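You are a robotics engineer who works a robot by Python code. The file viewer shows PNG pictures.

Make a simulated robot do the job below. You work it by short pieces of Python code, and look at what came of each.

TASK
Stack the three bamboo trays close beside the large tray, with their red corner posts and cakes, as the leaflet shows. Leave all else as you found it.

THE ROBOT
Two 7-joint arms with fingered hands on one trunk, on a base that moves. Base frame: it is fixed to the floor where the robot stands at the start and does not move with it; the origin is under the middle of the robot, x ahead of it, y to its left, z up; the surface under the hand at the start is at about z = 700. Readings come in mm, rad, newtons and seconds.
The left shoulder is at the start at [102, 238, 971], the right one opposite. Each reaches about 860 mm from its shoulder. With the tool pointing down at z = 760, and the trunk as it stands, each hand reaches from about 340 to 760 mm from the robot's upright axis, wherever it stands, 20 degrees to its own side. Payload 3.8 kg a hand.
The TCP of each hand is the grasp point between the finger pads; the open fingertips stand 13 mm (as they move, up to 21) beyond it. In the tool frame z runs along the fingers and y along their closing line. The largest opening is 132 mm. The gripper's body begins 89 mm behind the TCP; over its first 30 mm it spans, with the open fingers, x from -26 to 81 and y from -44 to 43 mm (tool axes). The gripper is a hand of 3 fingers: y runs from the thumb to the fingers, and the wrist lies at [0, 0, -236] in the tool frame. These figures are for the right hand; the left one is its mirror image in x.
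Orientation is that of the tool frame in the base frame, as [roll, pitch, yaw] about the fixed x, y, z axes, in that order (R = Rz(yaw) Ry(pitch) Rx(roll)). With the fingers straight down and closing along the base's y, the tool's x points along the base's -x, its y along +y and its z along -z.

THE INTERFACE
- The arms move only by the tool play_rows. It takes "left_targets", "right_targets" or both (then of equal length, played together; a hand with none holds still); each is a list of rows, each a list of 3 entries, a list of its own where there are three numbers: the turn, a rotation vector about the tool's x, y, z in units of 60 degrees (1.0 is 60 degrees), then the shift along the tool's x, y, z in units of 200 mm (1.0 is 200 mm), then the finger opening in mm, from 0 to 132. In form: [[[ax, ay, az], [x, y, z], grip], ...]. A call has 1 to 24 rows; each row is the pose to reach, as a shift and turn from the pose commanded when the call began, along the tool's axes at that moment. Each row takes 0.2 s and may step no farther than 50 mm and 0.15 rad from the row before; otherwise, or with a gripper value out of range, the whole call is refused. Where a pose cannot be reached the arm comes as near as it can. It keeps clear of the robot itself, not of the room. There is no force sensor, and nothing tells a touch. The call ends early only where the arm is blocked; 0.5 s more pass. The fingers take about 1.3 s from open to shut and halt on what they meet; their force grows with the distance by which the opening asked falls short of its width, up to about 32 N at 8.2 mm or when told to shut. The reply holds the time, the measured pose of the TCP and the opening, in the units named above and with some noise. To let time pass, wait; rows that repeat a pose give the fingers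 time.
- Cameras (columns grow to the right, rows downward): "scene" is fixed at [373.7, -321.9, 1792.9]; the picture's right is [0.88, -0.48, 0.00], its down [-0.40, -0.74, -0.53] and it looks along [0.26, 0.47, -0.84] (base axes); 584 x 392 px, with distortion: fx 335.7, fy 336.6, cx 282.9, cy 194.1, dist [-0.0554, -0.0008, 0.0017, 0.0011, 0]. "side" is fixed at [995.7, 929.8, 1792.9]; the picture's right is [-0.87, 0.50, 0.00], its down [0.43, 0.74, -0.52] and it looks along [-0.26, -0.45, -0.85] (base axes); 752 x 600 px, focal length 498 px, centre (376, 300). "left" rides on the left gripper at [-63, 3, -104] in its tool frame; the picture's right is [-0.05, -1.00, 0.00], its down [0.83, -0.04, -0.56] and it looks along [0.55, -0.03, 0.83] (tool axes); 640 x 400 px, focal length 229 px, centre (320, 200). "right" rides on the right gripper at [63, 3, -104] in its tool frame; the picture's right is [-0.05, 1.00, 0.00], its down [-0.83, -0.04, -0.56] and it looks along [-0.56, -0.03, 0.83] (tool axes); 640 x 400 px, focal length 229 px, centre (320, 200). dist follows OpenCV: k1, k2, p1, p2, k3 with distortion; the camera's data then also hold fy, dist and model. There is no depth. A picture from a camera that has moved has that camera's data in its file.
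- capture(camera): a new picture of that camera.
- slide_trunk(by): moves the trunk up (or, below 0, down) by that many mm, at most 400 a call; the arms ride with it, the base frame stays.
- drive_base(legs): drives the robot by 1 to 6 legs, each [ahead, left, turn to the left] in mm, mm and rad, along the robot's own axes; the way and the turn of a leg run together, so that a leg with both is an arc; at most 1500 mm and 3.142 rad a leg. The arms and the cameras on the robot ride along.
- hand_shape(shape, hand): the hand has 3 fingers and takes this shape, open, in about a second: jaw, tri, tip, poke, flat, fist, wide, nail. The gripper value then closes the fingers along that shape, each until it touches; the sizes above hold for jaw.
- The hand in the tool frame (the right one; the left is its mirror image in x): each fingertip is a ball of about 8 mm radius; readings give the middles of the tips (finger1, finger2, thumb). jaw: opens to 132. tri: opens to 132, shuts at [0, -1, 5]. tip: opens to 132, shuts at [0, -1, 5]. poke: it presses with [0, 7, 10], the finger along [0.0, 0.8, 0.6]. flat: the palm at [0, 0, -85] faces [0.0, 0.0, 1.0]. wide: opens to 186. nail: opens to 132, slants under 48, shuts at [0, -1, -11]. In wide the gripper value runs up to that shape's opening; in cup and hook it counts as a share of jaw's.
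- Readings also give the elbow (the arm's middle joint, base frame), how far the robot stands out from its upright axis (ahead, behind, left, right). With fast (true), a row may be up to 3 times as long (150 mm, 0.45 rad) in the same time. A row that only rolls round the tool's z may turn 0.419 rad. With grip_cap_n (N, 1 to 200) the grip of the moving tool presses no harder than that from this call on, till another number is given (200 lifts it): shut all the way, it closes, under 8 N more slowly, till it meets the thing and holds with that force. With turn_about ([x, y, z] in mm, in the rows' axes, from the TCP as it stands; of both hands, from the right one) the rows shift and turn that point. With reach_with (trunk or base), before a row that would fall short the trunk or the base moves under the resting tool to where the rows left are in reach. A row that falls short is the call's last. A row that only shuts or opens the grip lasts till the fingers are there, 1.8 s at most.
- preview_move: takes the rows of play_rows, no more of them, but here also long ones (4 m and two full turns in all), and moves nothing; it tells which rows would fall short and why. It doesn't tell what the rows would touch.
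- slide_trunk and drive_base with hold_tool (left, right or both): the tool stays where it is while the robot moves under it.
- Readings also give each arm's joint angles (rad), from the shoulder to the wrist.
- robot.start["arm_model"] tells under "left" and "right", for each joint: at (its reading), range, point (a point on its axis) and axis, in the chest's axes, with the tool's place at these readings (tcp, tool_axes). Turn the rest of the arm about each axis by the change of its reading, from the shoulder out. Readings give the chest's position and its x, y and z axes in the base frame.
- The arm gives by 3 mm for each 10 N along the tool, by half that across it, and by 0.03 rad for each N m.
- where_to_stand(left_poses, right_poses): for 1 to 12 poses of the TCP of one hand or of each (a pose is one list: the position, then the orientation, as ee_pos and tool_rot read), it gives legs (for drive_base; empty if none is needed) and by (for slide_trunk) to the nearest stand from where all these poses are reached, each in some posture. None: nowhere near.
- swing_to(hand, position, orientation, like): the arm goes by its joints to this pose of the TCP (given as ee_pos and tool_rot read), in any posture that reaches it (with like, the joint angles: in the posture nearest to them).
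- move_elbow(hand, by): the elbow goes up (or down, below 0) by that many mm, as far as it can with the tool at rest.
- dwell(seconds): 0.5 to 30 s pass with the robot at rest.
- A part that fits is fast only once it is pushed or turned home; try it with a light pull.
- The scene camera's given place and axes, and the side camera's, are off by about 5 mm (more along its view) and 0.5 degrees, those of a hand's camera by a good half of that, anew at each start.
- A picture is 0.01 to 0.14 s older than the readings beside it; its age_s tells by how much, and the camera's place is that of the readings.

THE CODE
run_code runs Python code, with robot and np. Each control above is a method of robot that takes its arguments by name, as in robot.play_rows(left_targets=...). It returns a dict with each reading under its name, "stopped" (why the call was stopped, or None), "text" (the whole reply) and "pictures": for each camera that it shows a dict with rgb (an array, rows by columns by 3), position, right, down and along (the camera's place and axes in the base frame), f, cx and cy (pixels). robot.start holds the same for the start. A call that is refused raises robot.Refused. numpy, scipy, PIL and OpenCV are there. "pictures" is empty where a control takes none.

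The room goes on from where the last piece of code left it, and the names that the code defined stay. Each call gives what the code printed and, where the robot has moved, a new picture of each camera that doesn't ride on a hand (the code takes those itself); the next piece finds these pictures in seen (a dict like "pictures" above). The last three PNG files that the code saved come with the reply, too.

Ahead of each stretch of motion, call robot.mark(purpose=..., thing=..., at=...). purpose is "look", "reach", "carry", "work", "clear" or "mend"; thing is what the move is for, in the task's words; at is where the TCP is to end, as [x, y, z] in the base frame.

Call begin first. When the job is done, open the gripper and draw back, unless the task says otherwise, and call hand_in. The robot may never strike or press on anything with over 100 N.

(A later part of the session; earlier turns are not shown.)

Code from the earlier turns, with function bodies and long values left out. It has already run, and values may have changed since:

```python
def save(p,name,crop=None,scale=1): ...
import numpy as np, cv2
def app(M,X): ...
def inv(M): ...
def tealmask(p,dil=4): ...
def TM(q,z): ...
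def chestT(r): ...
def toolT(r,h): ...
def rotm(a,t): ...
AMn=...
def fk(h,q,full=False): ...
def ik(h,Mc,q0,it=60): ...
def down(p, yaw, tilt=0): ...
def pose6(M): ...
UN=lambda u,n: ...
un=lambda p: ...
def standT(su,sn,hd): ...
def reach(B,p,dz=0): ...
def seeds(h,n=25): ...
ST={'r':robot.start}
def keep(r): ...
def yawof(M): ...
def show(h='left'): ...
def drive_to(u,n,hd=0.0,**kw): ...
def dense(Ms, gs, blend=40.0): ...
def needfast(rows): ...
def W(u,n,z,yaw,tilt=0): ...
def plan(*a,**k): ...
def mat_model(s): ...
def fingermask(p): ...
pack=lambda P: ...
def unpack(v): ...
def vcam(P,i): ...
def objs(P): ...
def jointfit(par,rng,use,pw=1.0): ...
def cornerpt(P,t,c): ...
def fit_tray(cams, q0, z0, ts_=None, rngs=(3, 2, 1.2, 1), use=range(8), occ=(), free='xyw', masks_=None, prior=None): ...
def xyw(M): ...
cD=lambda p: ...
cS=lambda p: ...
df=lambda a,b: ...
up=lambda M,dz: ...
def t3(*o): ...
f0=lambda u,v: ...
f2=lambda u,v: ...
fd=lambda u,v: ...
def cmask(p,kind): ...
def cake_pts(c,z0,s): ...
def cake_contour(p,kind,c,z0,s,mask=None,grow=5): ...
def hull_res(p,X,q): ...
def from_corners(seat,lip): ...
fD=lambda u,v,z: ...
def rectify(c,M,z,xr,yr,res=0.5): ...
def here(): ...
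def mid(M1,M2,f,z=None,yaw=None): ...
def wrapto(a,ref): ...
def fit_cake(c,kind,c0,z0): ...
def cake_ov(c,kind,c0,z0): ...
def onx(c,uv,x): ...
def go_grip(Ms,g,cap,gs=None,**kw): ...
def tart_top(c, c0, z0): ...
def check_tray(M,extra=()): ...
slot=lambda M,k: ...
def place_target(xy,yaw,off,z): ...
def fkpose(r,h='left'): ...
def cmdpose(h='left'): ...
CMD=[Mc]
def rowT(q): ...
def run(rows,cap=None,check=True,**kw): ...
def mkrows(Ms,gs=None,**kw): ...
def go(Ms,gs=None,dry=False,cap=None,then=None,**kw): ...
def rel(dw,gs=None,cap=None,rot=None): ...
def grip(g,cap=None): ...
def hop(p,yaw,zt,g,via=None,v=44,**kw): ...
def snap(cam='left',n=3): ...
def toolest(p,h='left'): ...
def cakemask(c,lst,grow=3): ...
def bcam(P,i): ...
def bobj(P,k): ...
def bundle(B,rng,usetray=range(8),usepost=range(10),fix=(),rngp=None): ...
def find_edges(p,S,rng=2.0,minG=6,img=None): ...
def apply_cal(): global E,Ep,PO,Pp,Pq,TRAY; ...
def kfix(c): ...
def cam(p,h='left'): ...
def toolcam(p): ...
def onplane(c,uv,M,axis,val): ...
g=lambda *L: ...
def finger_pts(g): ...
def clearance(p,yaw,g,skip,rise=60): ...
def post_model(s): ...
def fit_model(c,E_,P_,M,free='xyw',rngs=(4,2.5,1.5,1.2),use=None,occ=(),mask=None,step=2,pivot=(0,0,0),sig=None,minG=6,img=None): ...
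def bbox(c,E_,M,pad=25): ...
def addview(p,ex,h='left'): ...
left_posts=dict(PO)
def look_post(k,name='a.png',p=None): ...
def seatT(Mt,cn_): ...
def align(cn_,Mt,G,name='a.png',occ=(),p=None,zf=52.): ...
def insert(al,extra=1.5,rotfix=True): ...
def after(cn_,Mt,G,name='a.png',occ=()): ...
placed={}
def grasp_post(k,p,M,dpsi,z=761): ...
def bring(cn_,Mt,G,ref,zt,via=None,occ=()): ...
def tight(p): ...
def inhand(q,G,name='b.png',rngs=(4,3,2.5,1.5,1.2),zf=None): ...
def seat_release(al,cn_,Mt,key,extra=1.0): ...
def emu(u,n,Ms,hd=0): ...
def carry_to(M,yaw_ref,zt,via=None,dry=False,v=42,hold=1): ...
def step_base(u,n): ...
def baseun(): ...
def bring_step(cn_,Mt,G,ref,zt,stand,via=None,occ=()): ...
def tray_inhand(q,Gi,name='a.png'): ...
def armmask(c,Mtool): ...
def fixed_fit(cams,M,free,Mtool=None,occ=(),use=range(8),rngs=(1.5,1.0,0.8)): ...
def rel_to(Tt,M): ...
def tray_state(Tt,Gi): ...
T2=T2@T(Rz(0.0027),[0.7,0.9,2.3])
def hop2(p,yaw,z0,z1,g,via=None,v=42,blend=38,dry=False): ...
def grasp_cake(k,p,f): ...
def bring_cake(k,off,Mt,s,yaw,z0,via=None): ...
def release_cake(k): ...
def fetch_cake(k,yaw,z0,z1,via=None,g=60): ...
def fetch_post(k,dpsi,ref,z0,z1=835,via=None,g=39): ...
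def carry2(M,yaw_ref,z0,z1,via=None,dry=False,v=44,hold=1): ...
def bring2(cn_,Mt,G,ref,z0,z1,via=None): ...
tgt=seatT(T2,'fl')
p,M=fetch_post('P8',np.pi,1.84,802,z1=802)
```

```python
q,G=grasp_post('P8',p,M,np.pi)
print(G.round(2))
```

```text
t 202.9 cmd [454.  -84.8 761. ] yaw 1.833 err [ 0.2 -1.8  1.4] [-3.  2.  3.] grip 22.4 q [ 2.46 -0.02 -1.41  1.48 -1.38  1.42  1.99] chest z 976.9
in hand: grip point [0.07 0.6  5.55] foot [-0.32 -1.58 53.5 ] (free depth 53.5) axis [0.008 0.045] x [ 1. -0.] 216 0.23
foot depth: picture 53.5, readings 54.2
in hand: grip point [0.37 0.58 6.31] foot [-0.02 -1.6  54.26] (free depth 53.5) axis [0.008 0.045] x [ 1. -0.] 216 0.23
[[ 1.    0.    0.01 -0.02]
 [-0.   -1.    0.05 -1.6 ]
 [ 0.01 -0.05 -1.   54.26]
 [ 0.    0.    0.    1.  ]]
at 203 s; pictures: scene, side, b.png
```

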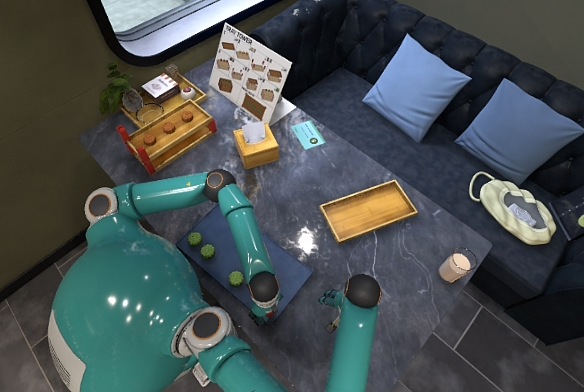

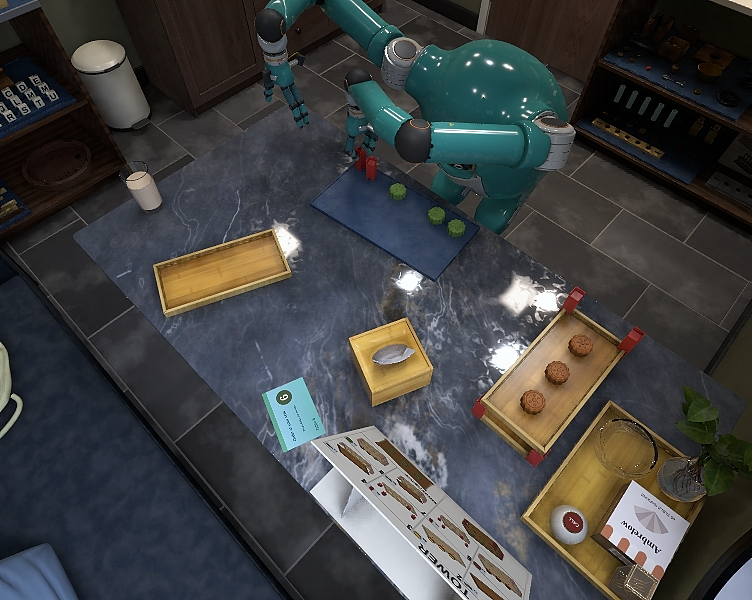

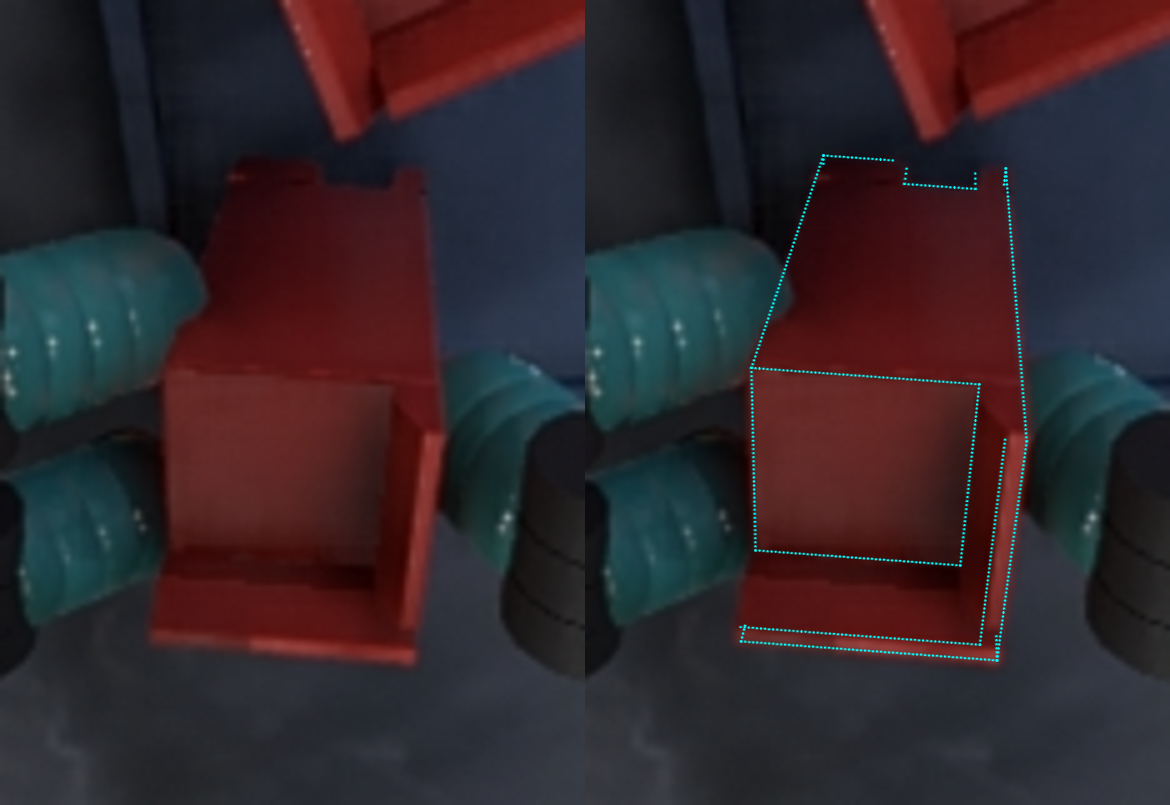

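```python
stand=(185,190)
tgt=seatT(T2,'fl')@inv(G); d=UN(*(np.array(stand)-baseun()))
pre=tgt.copy(); pre[:2,3]-=d; pre[2,3]=900
print(tgt[:3,3], yawof(tgt), un(pre[:2,3]))
carry_to(pre,3.41,900,via=[UN(520,100)],dry=True,hold=0)
```

```text
[562.757 863.12  839.677] -2.868674402909301 [736.085 524.863]
24 False every row is in reach
left fingertips at the last pose, as now bent (base frame): [[560.0, 684.0, 896.0], [583.0, 690.0, 896.0], [561.0, 723.0, 897.0]]
at 203 s; pictures: scene, side
```

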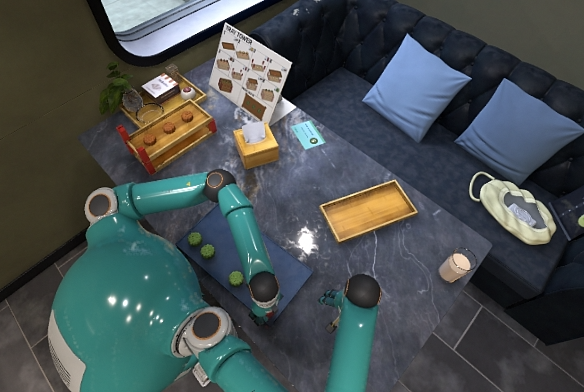

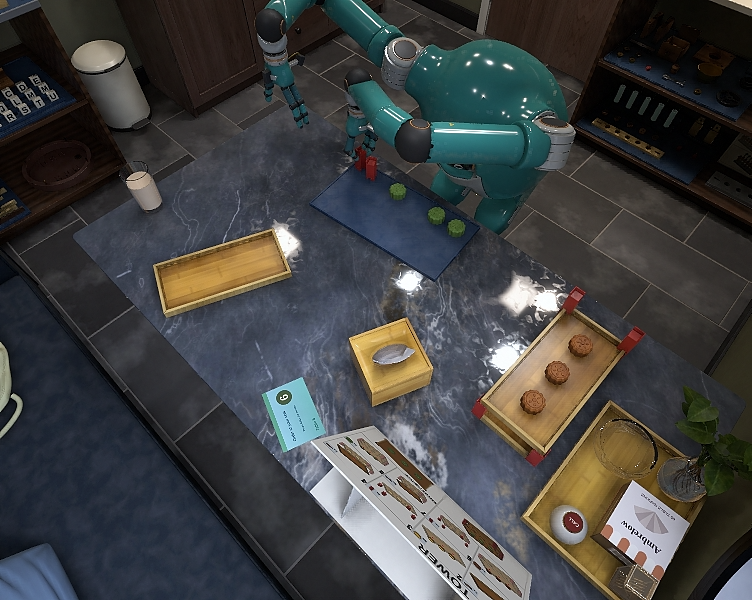

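```python
al=bring_step('fl',T2,G,3.41,900,stand,via=[UN(520,100)],occ=list(placed.values()))
```

```text
t 208.2 cmd [565.9 705.  900. ] yaw -2.869 err [1.9 1.7 0.2] [-1. -1.  4.] grip 21.1 q [ 2.18  1.5  -1.32  1.01 -1.41  1.81  1.62] chest z 976.7
base at [189.513 188.522] 0.27
cmd [565.286 861.314 900.445] read [565.6 861.3 900. ]
t 211.4 cmd [562.8 863.1 854.7] yaw -2.869 err [0.5 0.6 1. ] [ 1. -1.  0.] grip 21.1 q [ 2.08  1.53 -1.32  1.1  -1.38  1.7   1.64] chest z 975.9
in hand: grip point [ 0.54 -0.48  6.27] foot [ 0.38 -1.6  54.26] (free depth 55.1) axis [0.003 0.023] x [ 1.    -0.018] 179 0.3
tray {'n': 272, 'med': 0.15, 'd': array([-0.63, -0.08,  0.81]), 'sd': array([0.07, 0.04, 0.71])}
post - seat (tray axes): [ 1.29  0.4  15.73] mm, rot [-21.  -6.  18.] mrad
at 211 s; pictures: scene, side, a.png
```

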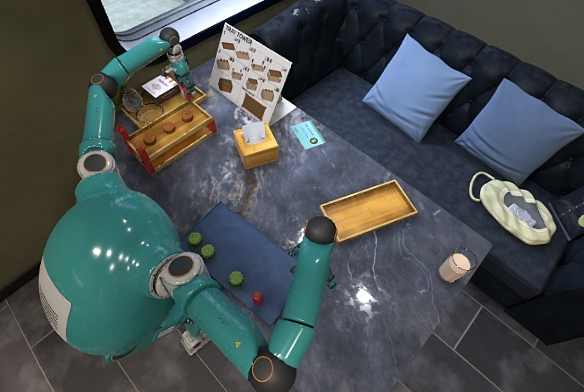

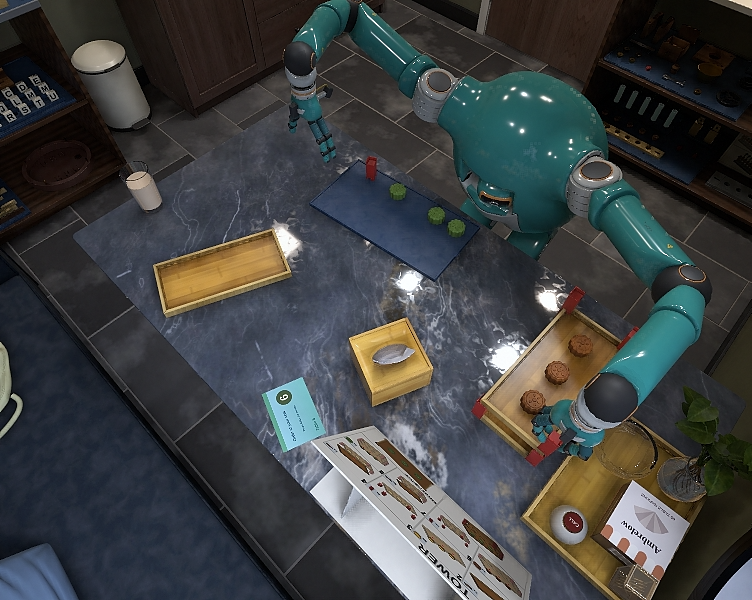

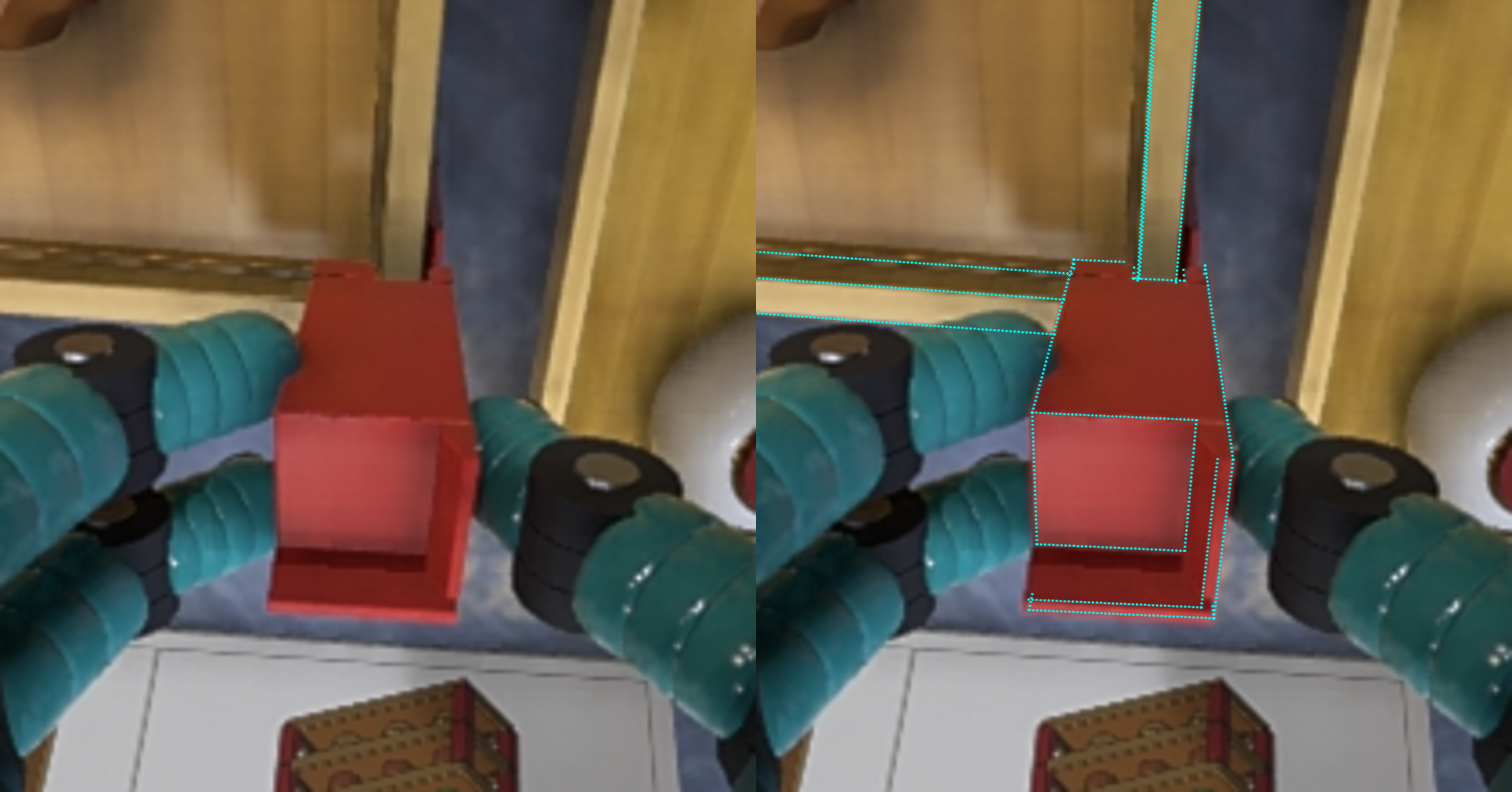

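```python
G3,info=inhand(al['p'],al['G'],name='b.png')
G4,info=inhand(al['p'],G3,name='b.png')
al=align('fl',T2,G4,zf=0.5*(G4[2,3]+0.8)+0.5*54.2,occ=list(placed.values()))
```

```text
in hand: grip point [-0.16 -0.2   4.52] foot [ 0.1  -1.42 52.5 ] (free depth 52.5) axis [-0.005  0.025] x [ 1.    -0.002] 207 0.19
in hand: grip point [-0.2  -0.17  4.48] foot [ 0.07 -1.34 52.46] (free depth 52.5) axis [-0.005  0.024] x [ 1.    -0.001] 208 0.19
in hand: grip point [ 0.31 -0.21  5.75] foot [ 0.57 -1.4  53.73] (free depth 52.5) axis [-0.005  0.025] x [ 1.    -0.001] 208 0.19
tray {'n': 272, 'med': 0.16, 'd': array([-0.63, -0.08,  0.76]), 'sd': array([0.07, 0.04, 0.71])}
post - seat (tray axes): [ 1.44  0.23 16.27] mm, rot [-19. -15.   1.] mrad
at 211 s; pictures: b.png, a.png
```

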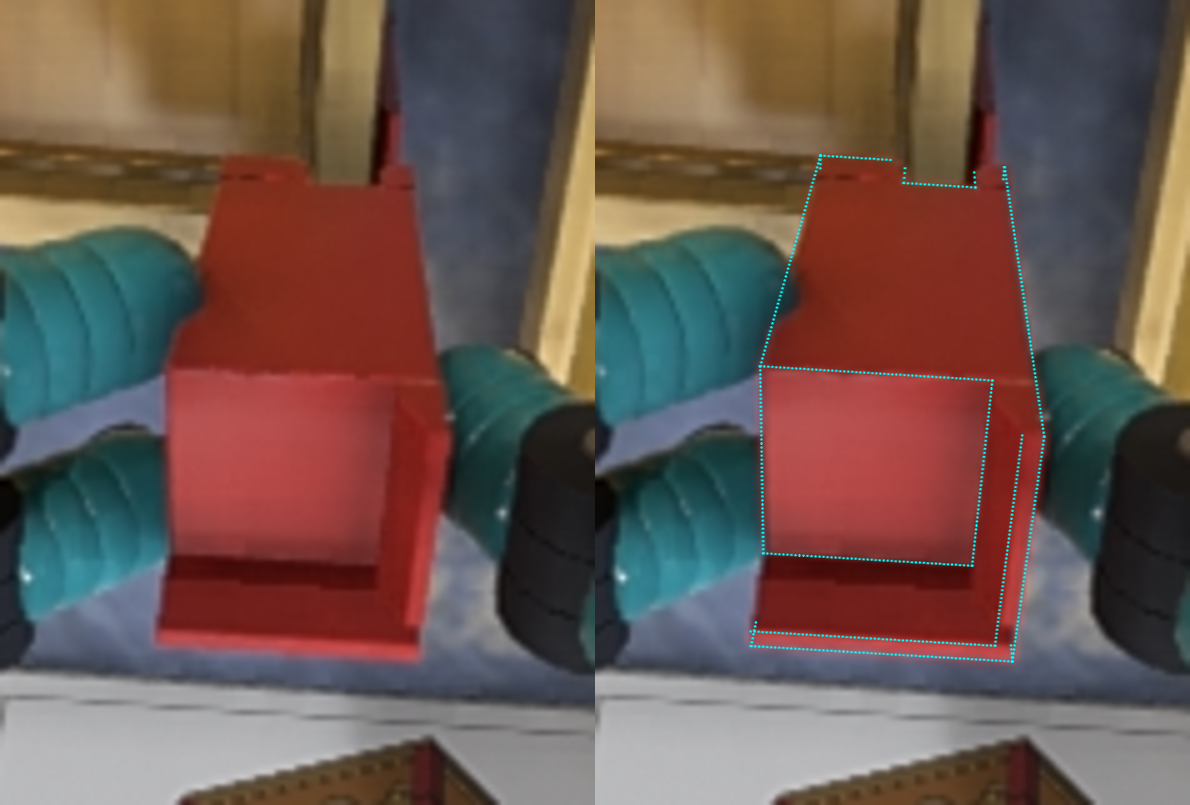

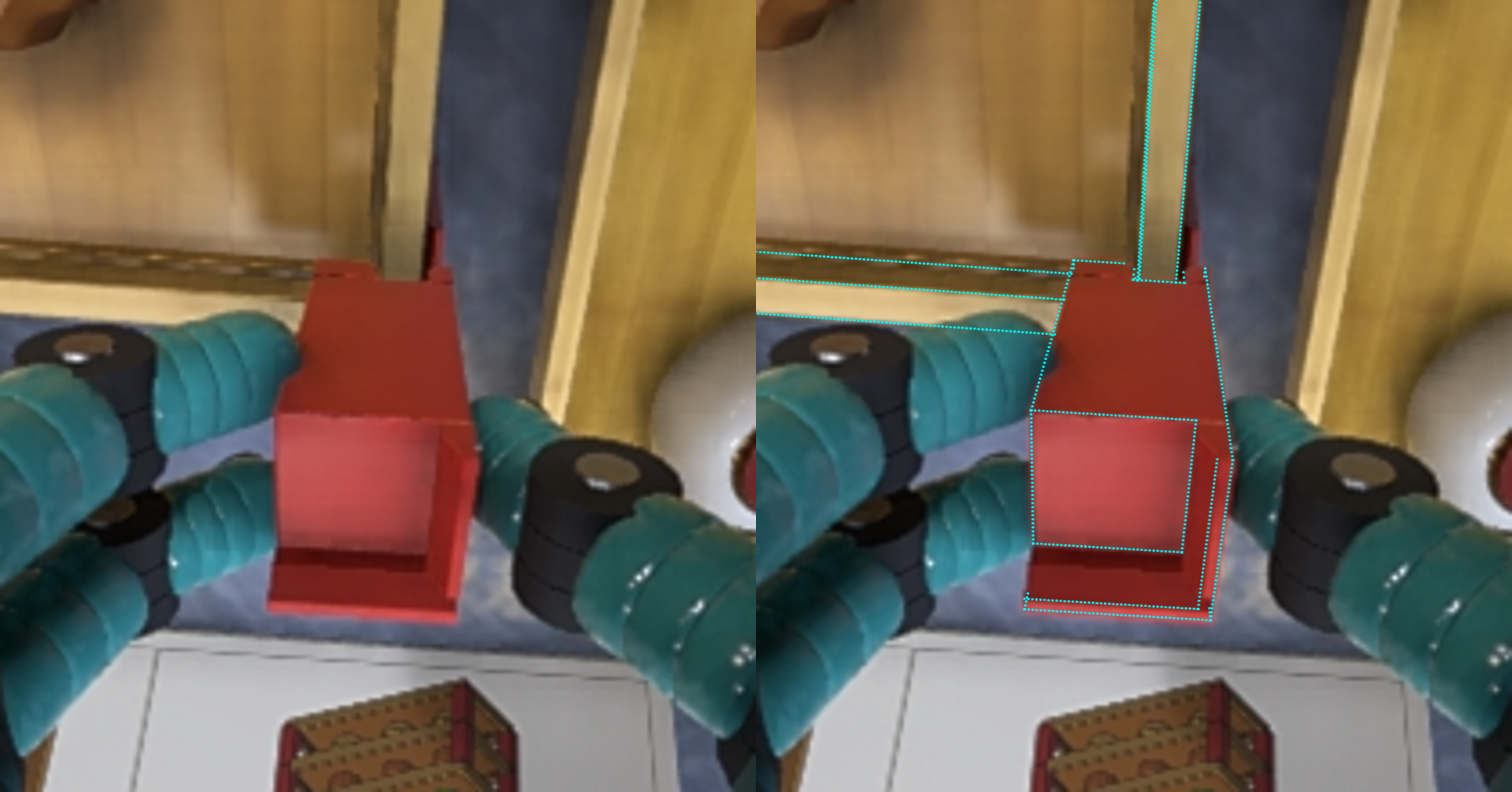

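```python
def insert(al,extra=1.5,rotfix=True):
    w=-al['Rw']@al['rot']
    r_=CMD[0][:3,:3]@app(al['G'],[0,0,4])
    d=-al['Rw']@al['err']-np.cross(w,r_); dz=d[2]-extra
    zs=[dz*0.28,dz*0.6,dz*0.85,dz]
    return rel([[d[0],d[1],z] for z in zs],rot=[w]*4)
w=-al['Rw']@al['rot']; r_=CMD[0][:3,:3]@app(al['G'],[0,0,4]); print(w,r_,np.cross(w,r_))
```

```text
[ 0.014  0.019 -0.001] [  1.184  -0.664 -49.733] [-0.962  0.716 -0.032]
at 211 s; pictures: none, as the robot has not moved
```

```python
a2=seat_release(al,'fl',T2,'fl2')
```

```text
t 212.5 cmd [562.5 862.  837.4] yaw -2.870 err [ 1.6 -0.1  1. ] [-2. -1.  0.] grip 21.3 q [ 2.05  1.52 -1.33  1.12 -1.39  1.68  1.66] chest z 975.9
in hand: grip point [ 0.32 -0.22  5.74] foot [ 0.78 -1.23 53.73] (free depth 52.4) axis [-0.01   0.021] x [1.    0.001] 206 0.16
tray {'n': 281, 'med': 0.4, 'd': array([-1.19, -0.43,  2.78]), 'sd': array([0.11, 0.05, 0.98])}
post - seat (tray axes): [ 1.52 -0.27 -1.08] mm, rot [-7. -4. -5.] mrad
in hand: grip point [-0.19 -0.18  4.49] foot [ 0.07 -1.38 52.47] (free depth 52.5) axis [-0.005  0.025] x [ 1.    -0.001] 208 0.19
in hand: grip point [-0.22 -0.19  4.39] foot [ 0.24 -1.2  52.38] (free depth 52.4) axis [-0.01   0.021] x [1.    0.001] 206 0.16
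t 213.6 cmd [562.5 862.  837.4] yaw -2.870 err [ 1.9 -0.5 -0.2] [-2. -1.  1.] grip 42.1 q [ 2.05  1.52 -1.33  1.12 -1.39  1.68  1.66] chest z 975.9
released post - seat [0.99 0.14 0.1 ] yaw -0.005 188 0.23 tray shift [-1.2  -0.74  4.08]
at 214 s; pictures: scene, side, b.png, a.png
```

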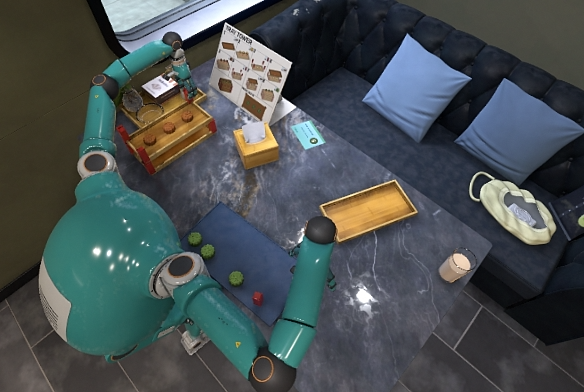

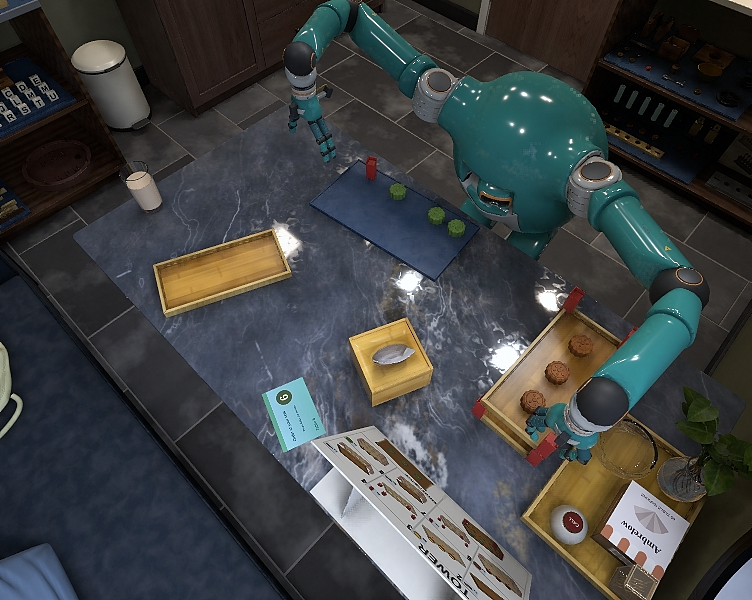

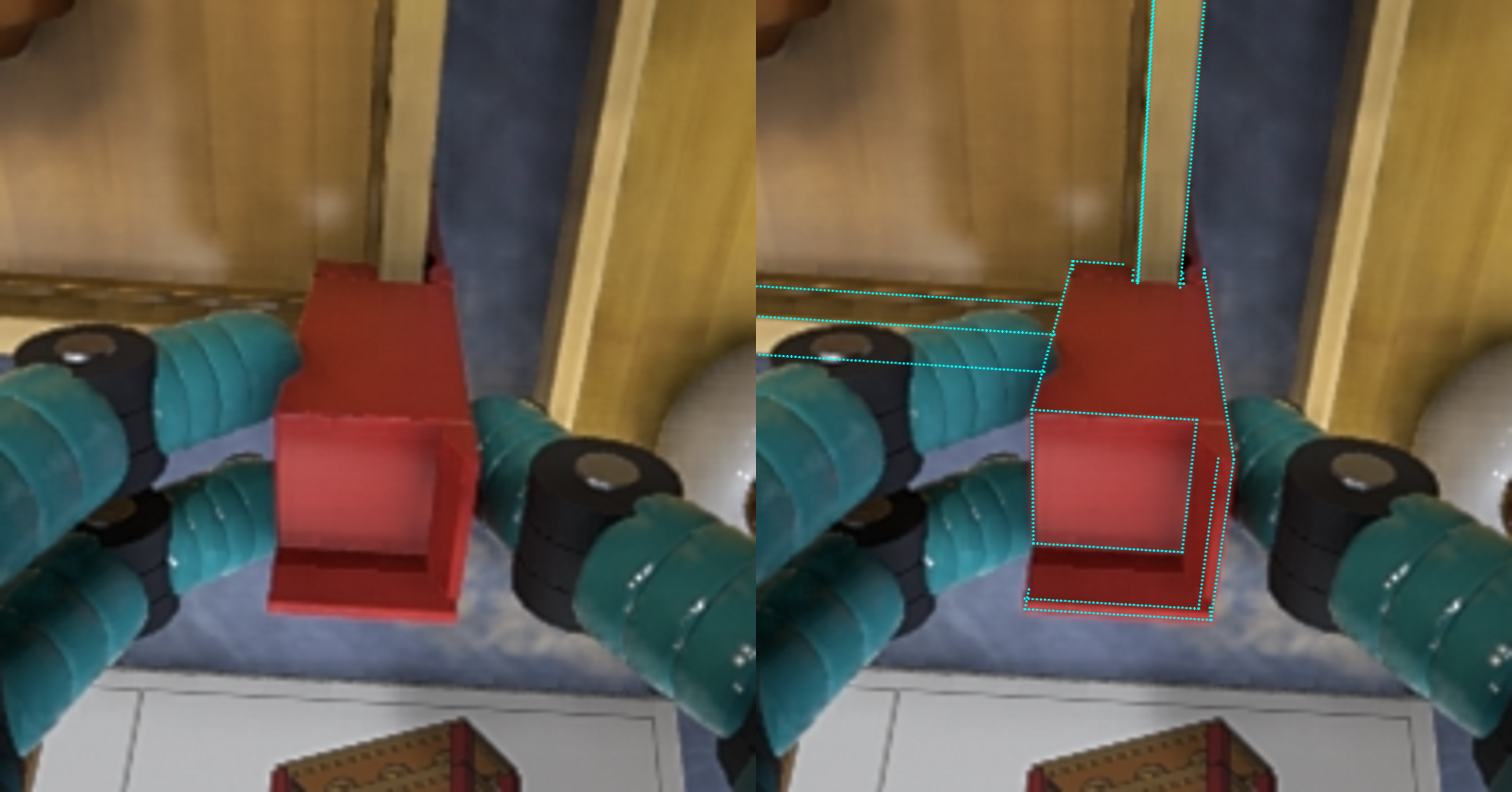

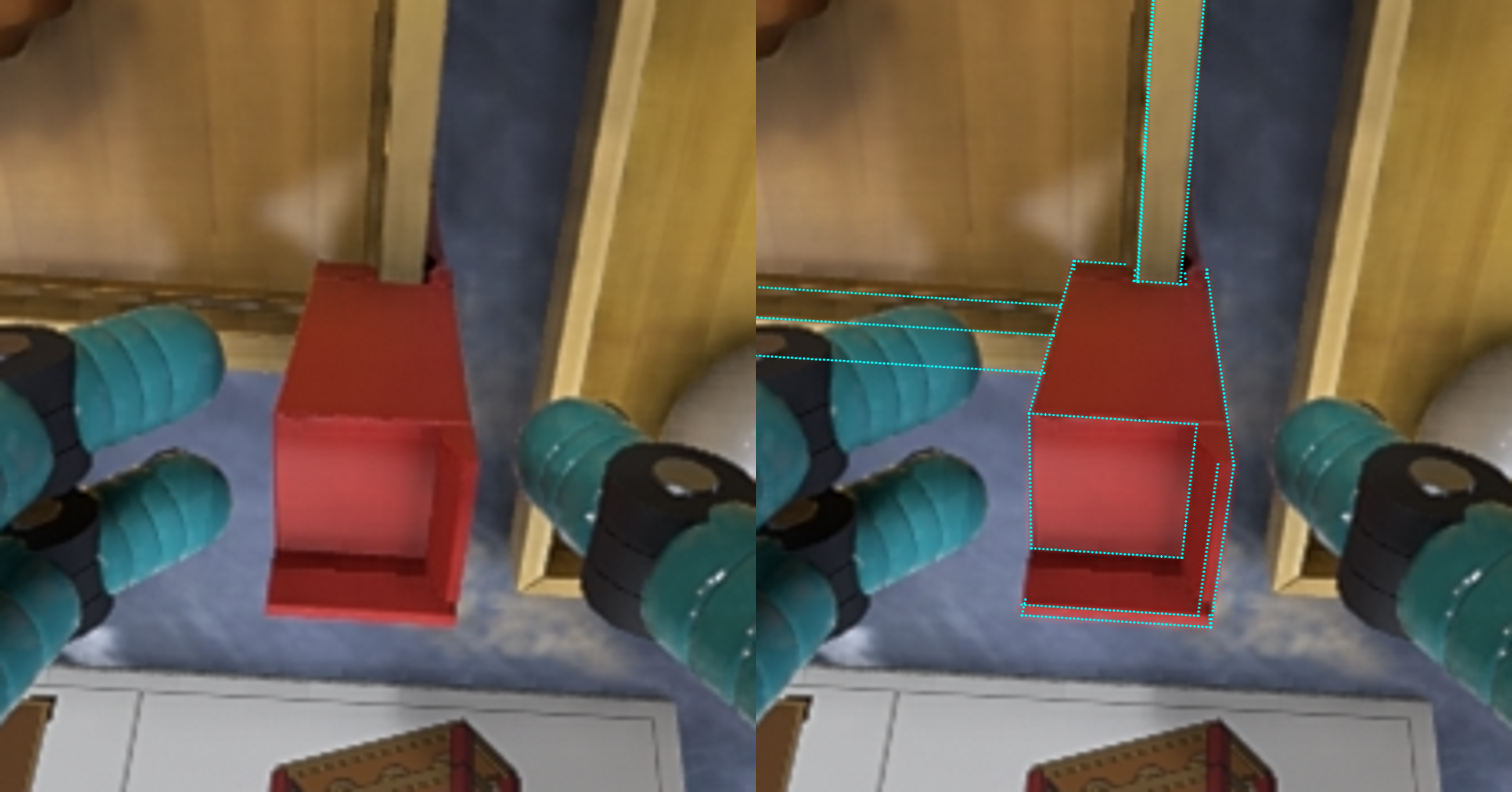

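```python
print(AMn['left'].keys()); print([j.get('range') for j in robot.start['arm_model']['left']['joints']] if 'joints' in robot.start['arm_model']['left'] else robot.start['arm_model']['left'].keys())
for u,n in [(160,100),(165,120),(160,80)]:
    print(u,n,emu(u,n,[down(np.r_[left_posts['P7'][:2],z],0.72) for z in (761,880)]+[down(np.r_[seatT(T2,'fr')[:2,3],z],1.84) for z in (837,900)]))
for stand in [(160,100),(160,85)]:
    d=UN(*(np.array(stand)-baseun()))
    for z in (806,761):
        hop2(np.r_[left_posts['P7'][:2]-d,z],0.72,900,835,39,via=[np.r_[UN(660,450),900],np.r_[UN(540,200),870]],dry=True)
```

```text
dict_keys(['at', 'pt', 'ax', 'rg', 'M'])
dict_keys(['at', 'range', 'point', 'axis', 'slides', 'tcp', 'tool_axes'])
160 100 [(517, np.float64(0.0), [2.28, -0.11, -1.25, 1.41, -1.59, 1.62, 0.88]), (536, np.float64(0.0), [2.52, -0.06, -1.09, 1.33, -1.39, 1.74, 0.84]), (557, np.float64(0.0), [1.96, 1.39, -1.12, 1.15, -1.52, 1.74, 0.23]), (572, np.float64(0.001), [2.09, 1.36, -1.11, 1.05, -1.55, 1.88, 0.2])]
165 120 [(534, np.float64(0.0), [2.3, -0.17, -1.25, 1.31, -1.59, 1.62, 0.84]), (553, np.float64(0.0), [2.55, -0.12, -1.08, 1.22, -1.4, 1.74, 0.8]), (546, np.float64(0.0), [1.96, 1.39, -1.12, 1.23, -1.5, 1.74, 0.31]), (561, np.float64(0.0), [2.09, 1.37, -1.1, 1.13, -1.52, 1.88, 0.27])]
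160 80 [(498, np.float64(0.0), [2.26, -0.05, -1.26, 1.51, -1.59, 1.63, 0.92]), (518, np.float64(0.001), [2.49, -0.0, -1.09, 1.43, -1.38, 1.74, 0.89]), (564, np.float64(0.0), [1.95, 1.4, -1.12, 1.1, -1.53, 1.74, 0.17]), (579, np.float64(0.0), [2.09, 1.36, -1.1, 0.99, -1.57, 1.89, 0.13])]
24 rows fast False every row is in reach
left fingertips at the last pose, as now bent (base frame): [[441.0, 89.0, 801.0], [423.0, 73.0, 801.0], [471.0, 37.0, 802.0]]
24 rows fast False every row is in reach
left fingertips at the last pose, as now bent (base frame): [[441.0, 89.0, 756.0], [423.0, 73.0, 756.0], [471.0, 37.0, 757.0]]
24 rows fast False every row is in reach
left fingertips at the last pose, as now bent (base frame): [[437.0, 103.0, 801.0], [419.0, 88.0, 801.0], [467.0, 51.0, 802.0]]
24 rows fast False every row is in reach
left fingertips at the last pose, as now bent (base frame): [[437.0, 103.0, 756.0], [419.0, 88.0, 756.0], [467.0, 51.0, 757.0]]
at 214 s; pictures: scene, side
```

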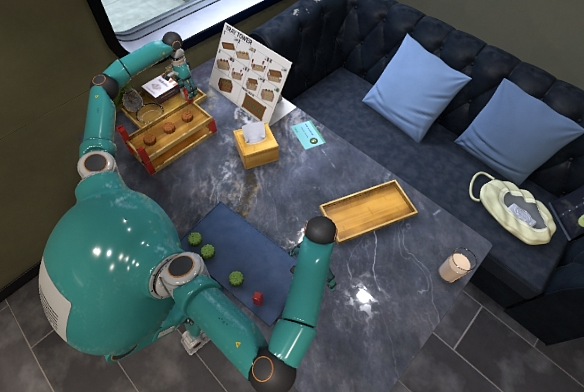

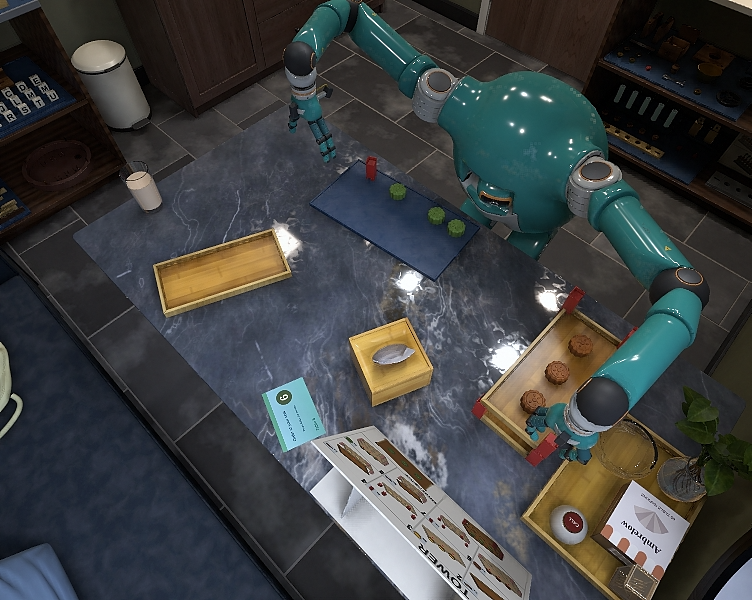

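```python
stand=(160,95); d=UN(*(np.array(stand)-baseun()))
robot.mark(purpose='reach',thing='red corner post',at=[float(left_posts['P7'][0]),float(left_posts['P7'][1]),761])
hop2(np.r_[left_posts['P7'][:2]-d,806],0.72,912,825,39,via=[np.r_[UN(660,450),905],np.r_[UN(540,200),865]],v=45,blend=36)
step_base(*stand)
p,M=look_post('P7'); print(toolest(p)[:3,3])
```

```text
t 218.9 cmd [449.7  63.9 806. ] yaw 0.720 err [ 0.9 -0.2 -2.3] [ 0. -1. -2.] grip 38.5 q [ 2.45 -0.03 -1.27  1.44 -1.41  1.57  0.88] chest z 975.3
base at [157.354  89.639] 0.273
cmd [446.611 -31.222 804.467] read [447.7 -31.  804. ]
P7 [447.405 -33.581 708.829  -2.421] {'n': 139, 'med': 0.16, 'd': array([-1.14, -0.16,  1.13, -0.05]), 'sd': array([0.11, 0.03, 0.23, 3.64])}
[447.14  -31.046 804.369]
at 220 s; pictures: scene, side, a.png
```

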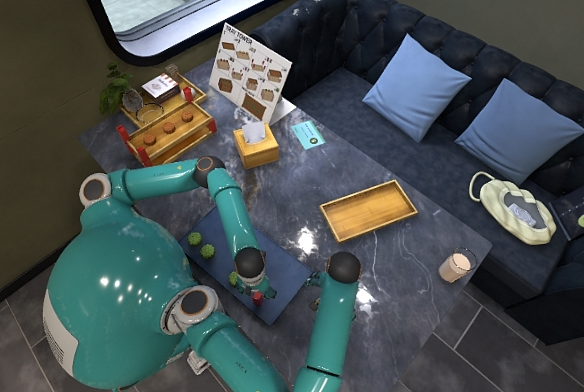

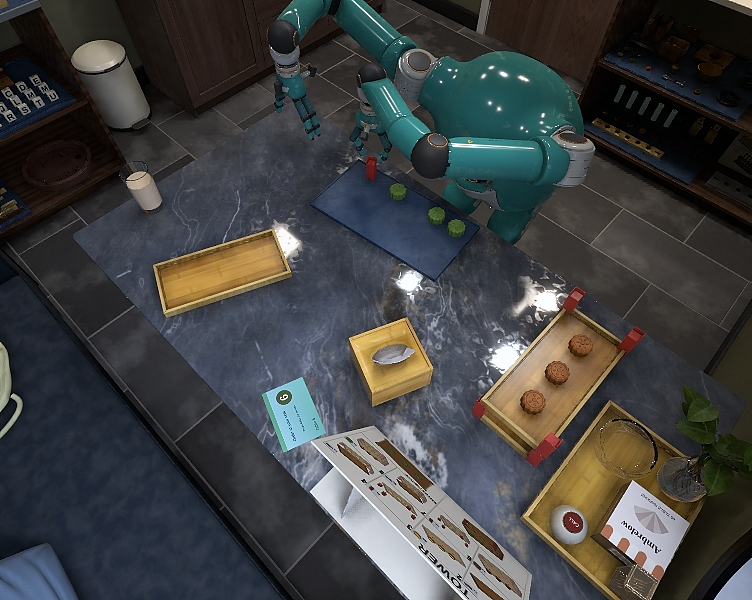

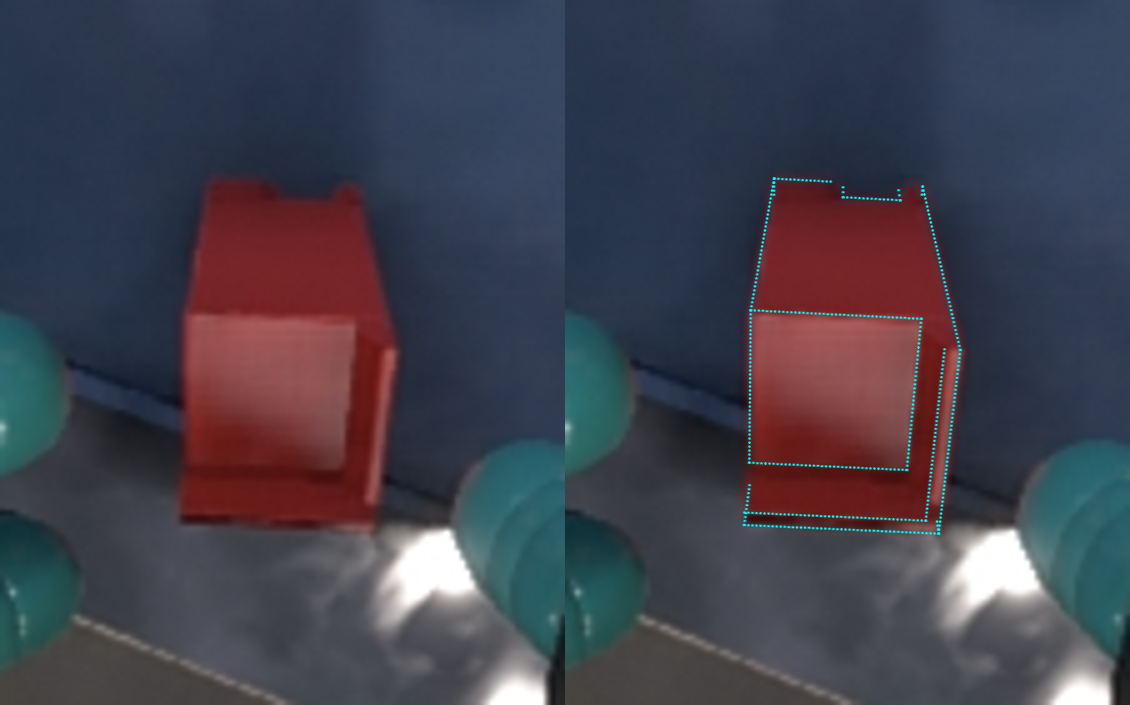

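```python
print(clearance(np.r_[M[:2,3],761],xyw(M)[3]+np.pi,39,'P7'))
q,G=grasp_post('P7',p,M,np.pi)
tgt=seatT(T2,'fr')@inv(G); print(tgt[:3,3],yawof(tgt))
carry2(up(tgt,15),1.84,830,888,via=[np.r_[UN(560,150),865],np.r_[UN(700,470),888]],dry=True)
```

```text
(47.2, 'g3')
t 222.6 cmd [446.9 -33.8 761. ] yaw 0.721 err [ 0.4 -0.7  1.1] [-2. -2. -3.] grip 21.8 q [ 2.39 -0.05 -1.34  1.45 -1.47  1.51  0.88] chest z 976.1
in hand: grip point [0.63 0.25 4.46] foot [ 0.29  0.01 52.46] (free depth 52.5) axis [0.007 0.005] x [ 1.    -0.023] 210 0.2
foot depth: picture 52.5, readings 54.0
in hand: grip point [1.11 0.24 5.64] foot [ 0.76 -0.01 53.64] (free depth 52.5) axis [0.007 0.005] x [ 1.    -0.023] 210 0.2
[602.734 722.777 839.041] 1.8199501960258895
22 False every row is in reach
left fingertips at the last pose, as now bent (base frame): [[583.0, 729.0, 848.0], [589.0, 706.0, 849.0], [620.0, 727.0, 849.0]]
at 223 s; pictures: scene, side, b.png
```

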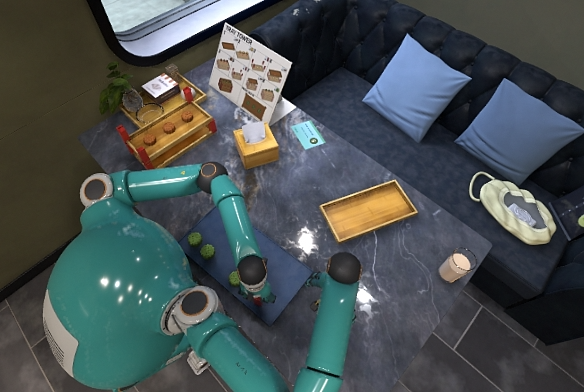

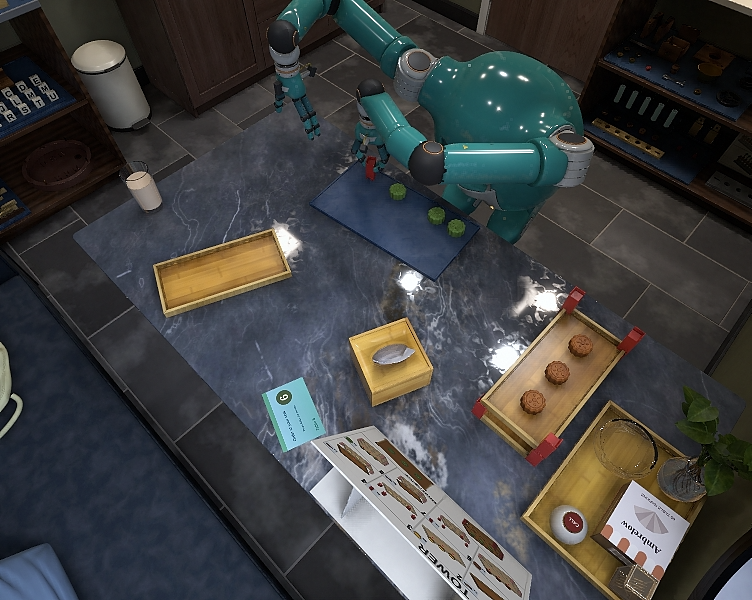

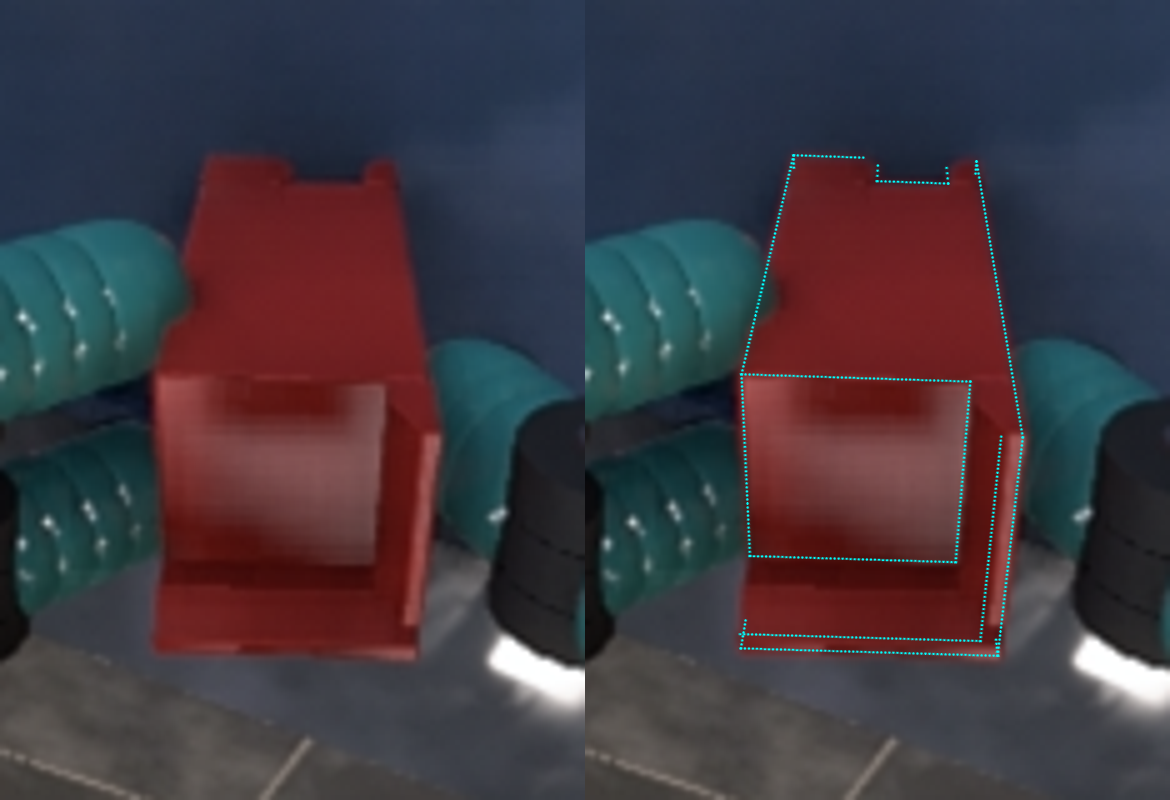

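```python
al=bring2('fr',T2,G,1.84,830,888,via=[np.r_[UN(560,150),865],np.r_[UN(700,470),888]])
G3,info=inhand(al['p'],al['G'],name='b.png')
```

```text
t 227.2 cmd [602.7 722.8 854. ] yaw 1.820 err [ 1.1 -0.4 -0.4] [-2.  3. -2.] grip 21.8 q [ 2.02  1.37 -1.15  1.07 -1.52  1.78  0.16] chest z 976.6
in hand: grip point [ 1.15 -0.29  5.14] foot [ 1.   -0.44 53.14] (free depth 52.6) axis [0.003 0.003] x [ 0.999 -0.035] 210 0.2
tray {'n': 248, 'med': 0.14, 'd': array([-0.64,  0.72, -0.25]), 'sd': array([0.03, 0.06, 0.41])}
post - seat (tray axes): [ 1.32 -1.28 15.35] mm, rot [-4.  5. 10.] mrad
in hand: grip point [ 0.94 -0.28  4.63] foot [ 0.79 -0.43 52.63] (free depth 52.6) axis [0.003 0.003] x [ 0.999 -0.035] 209 0.2
at 227 s; pictures: scene, side, a.png, b.png
```

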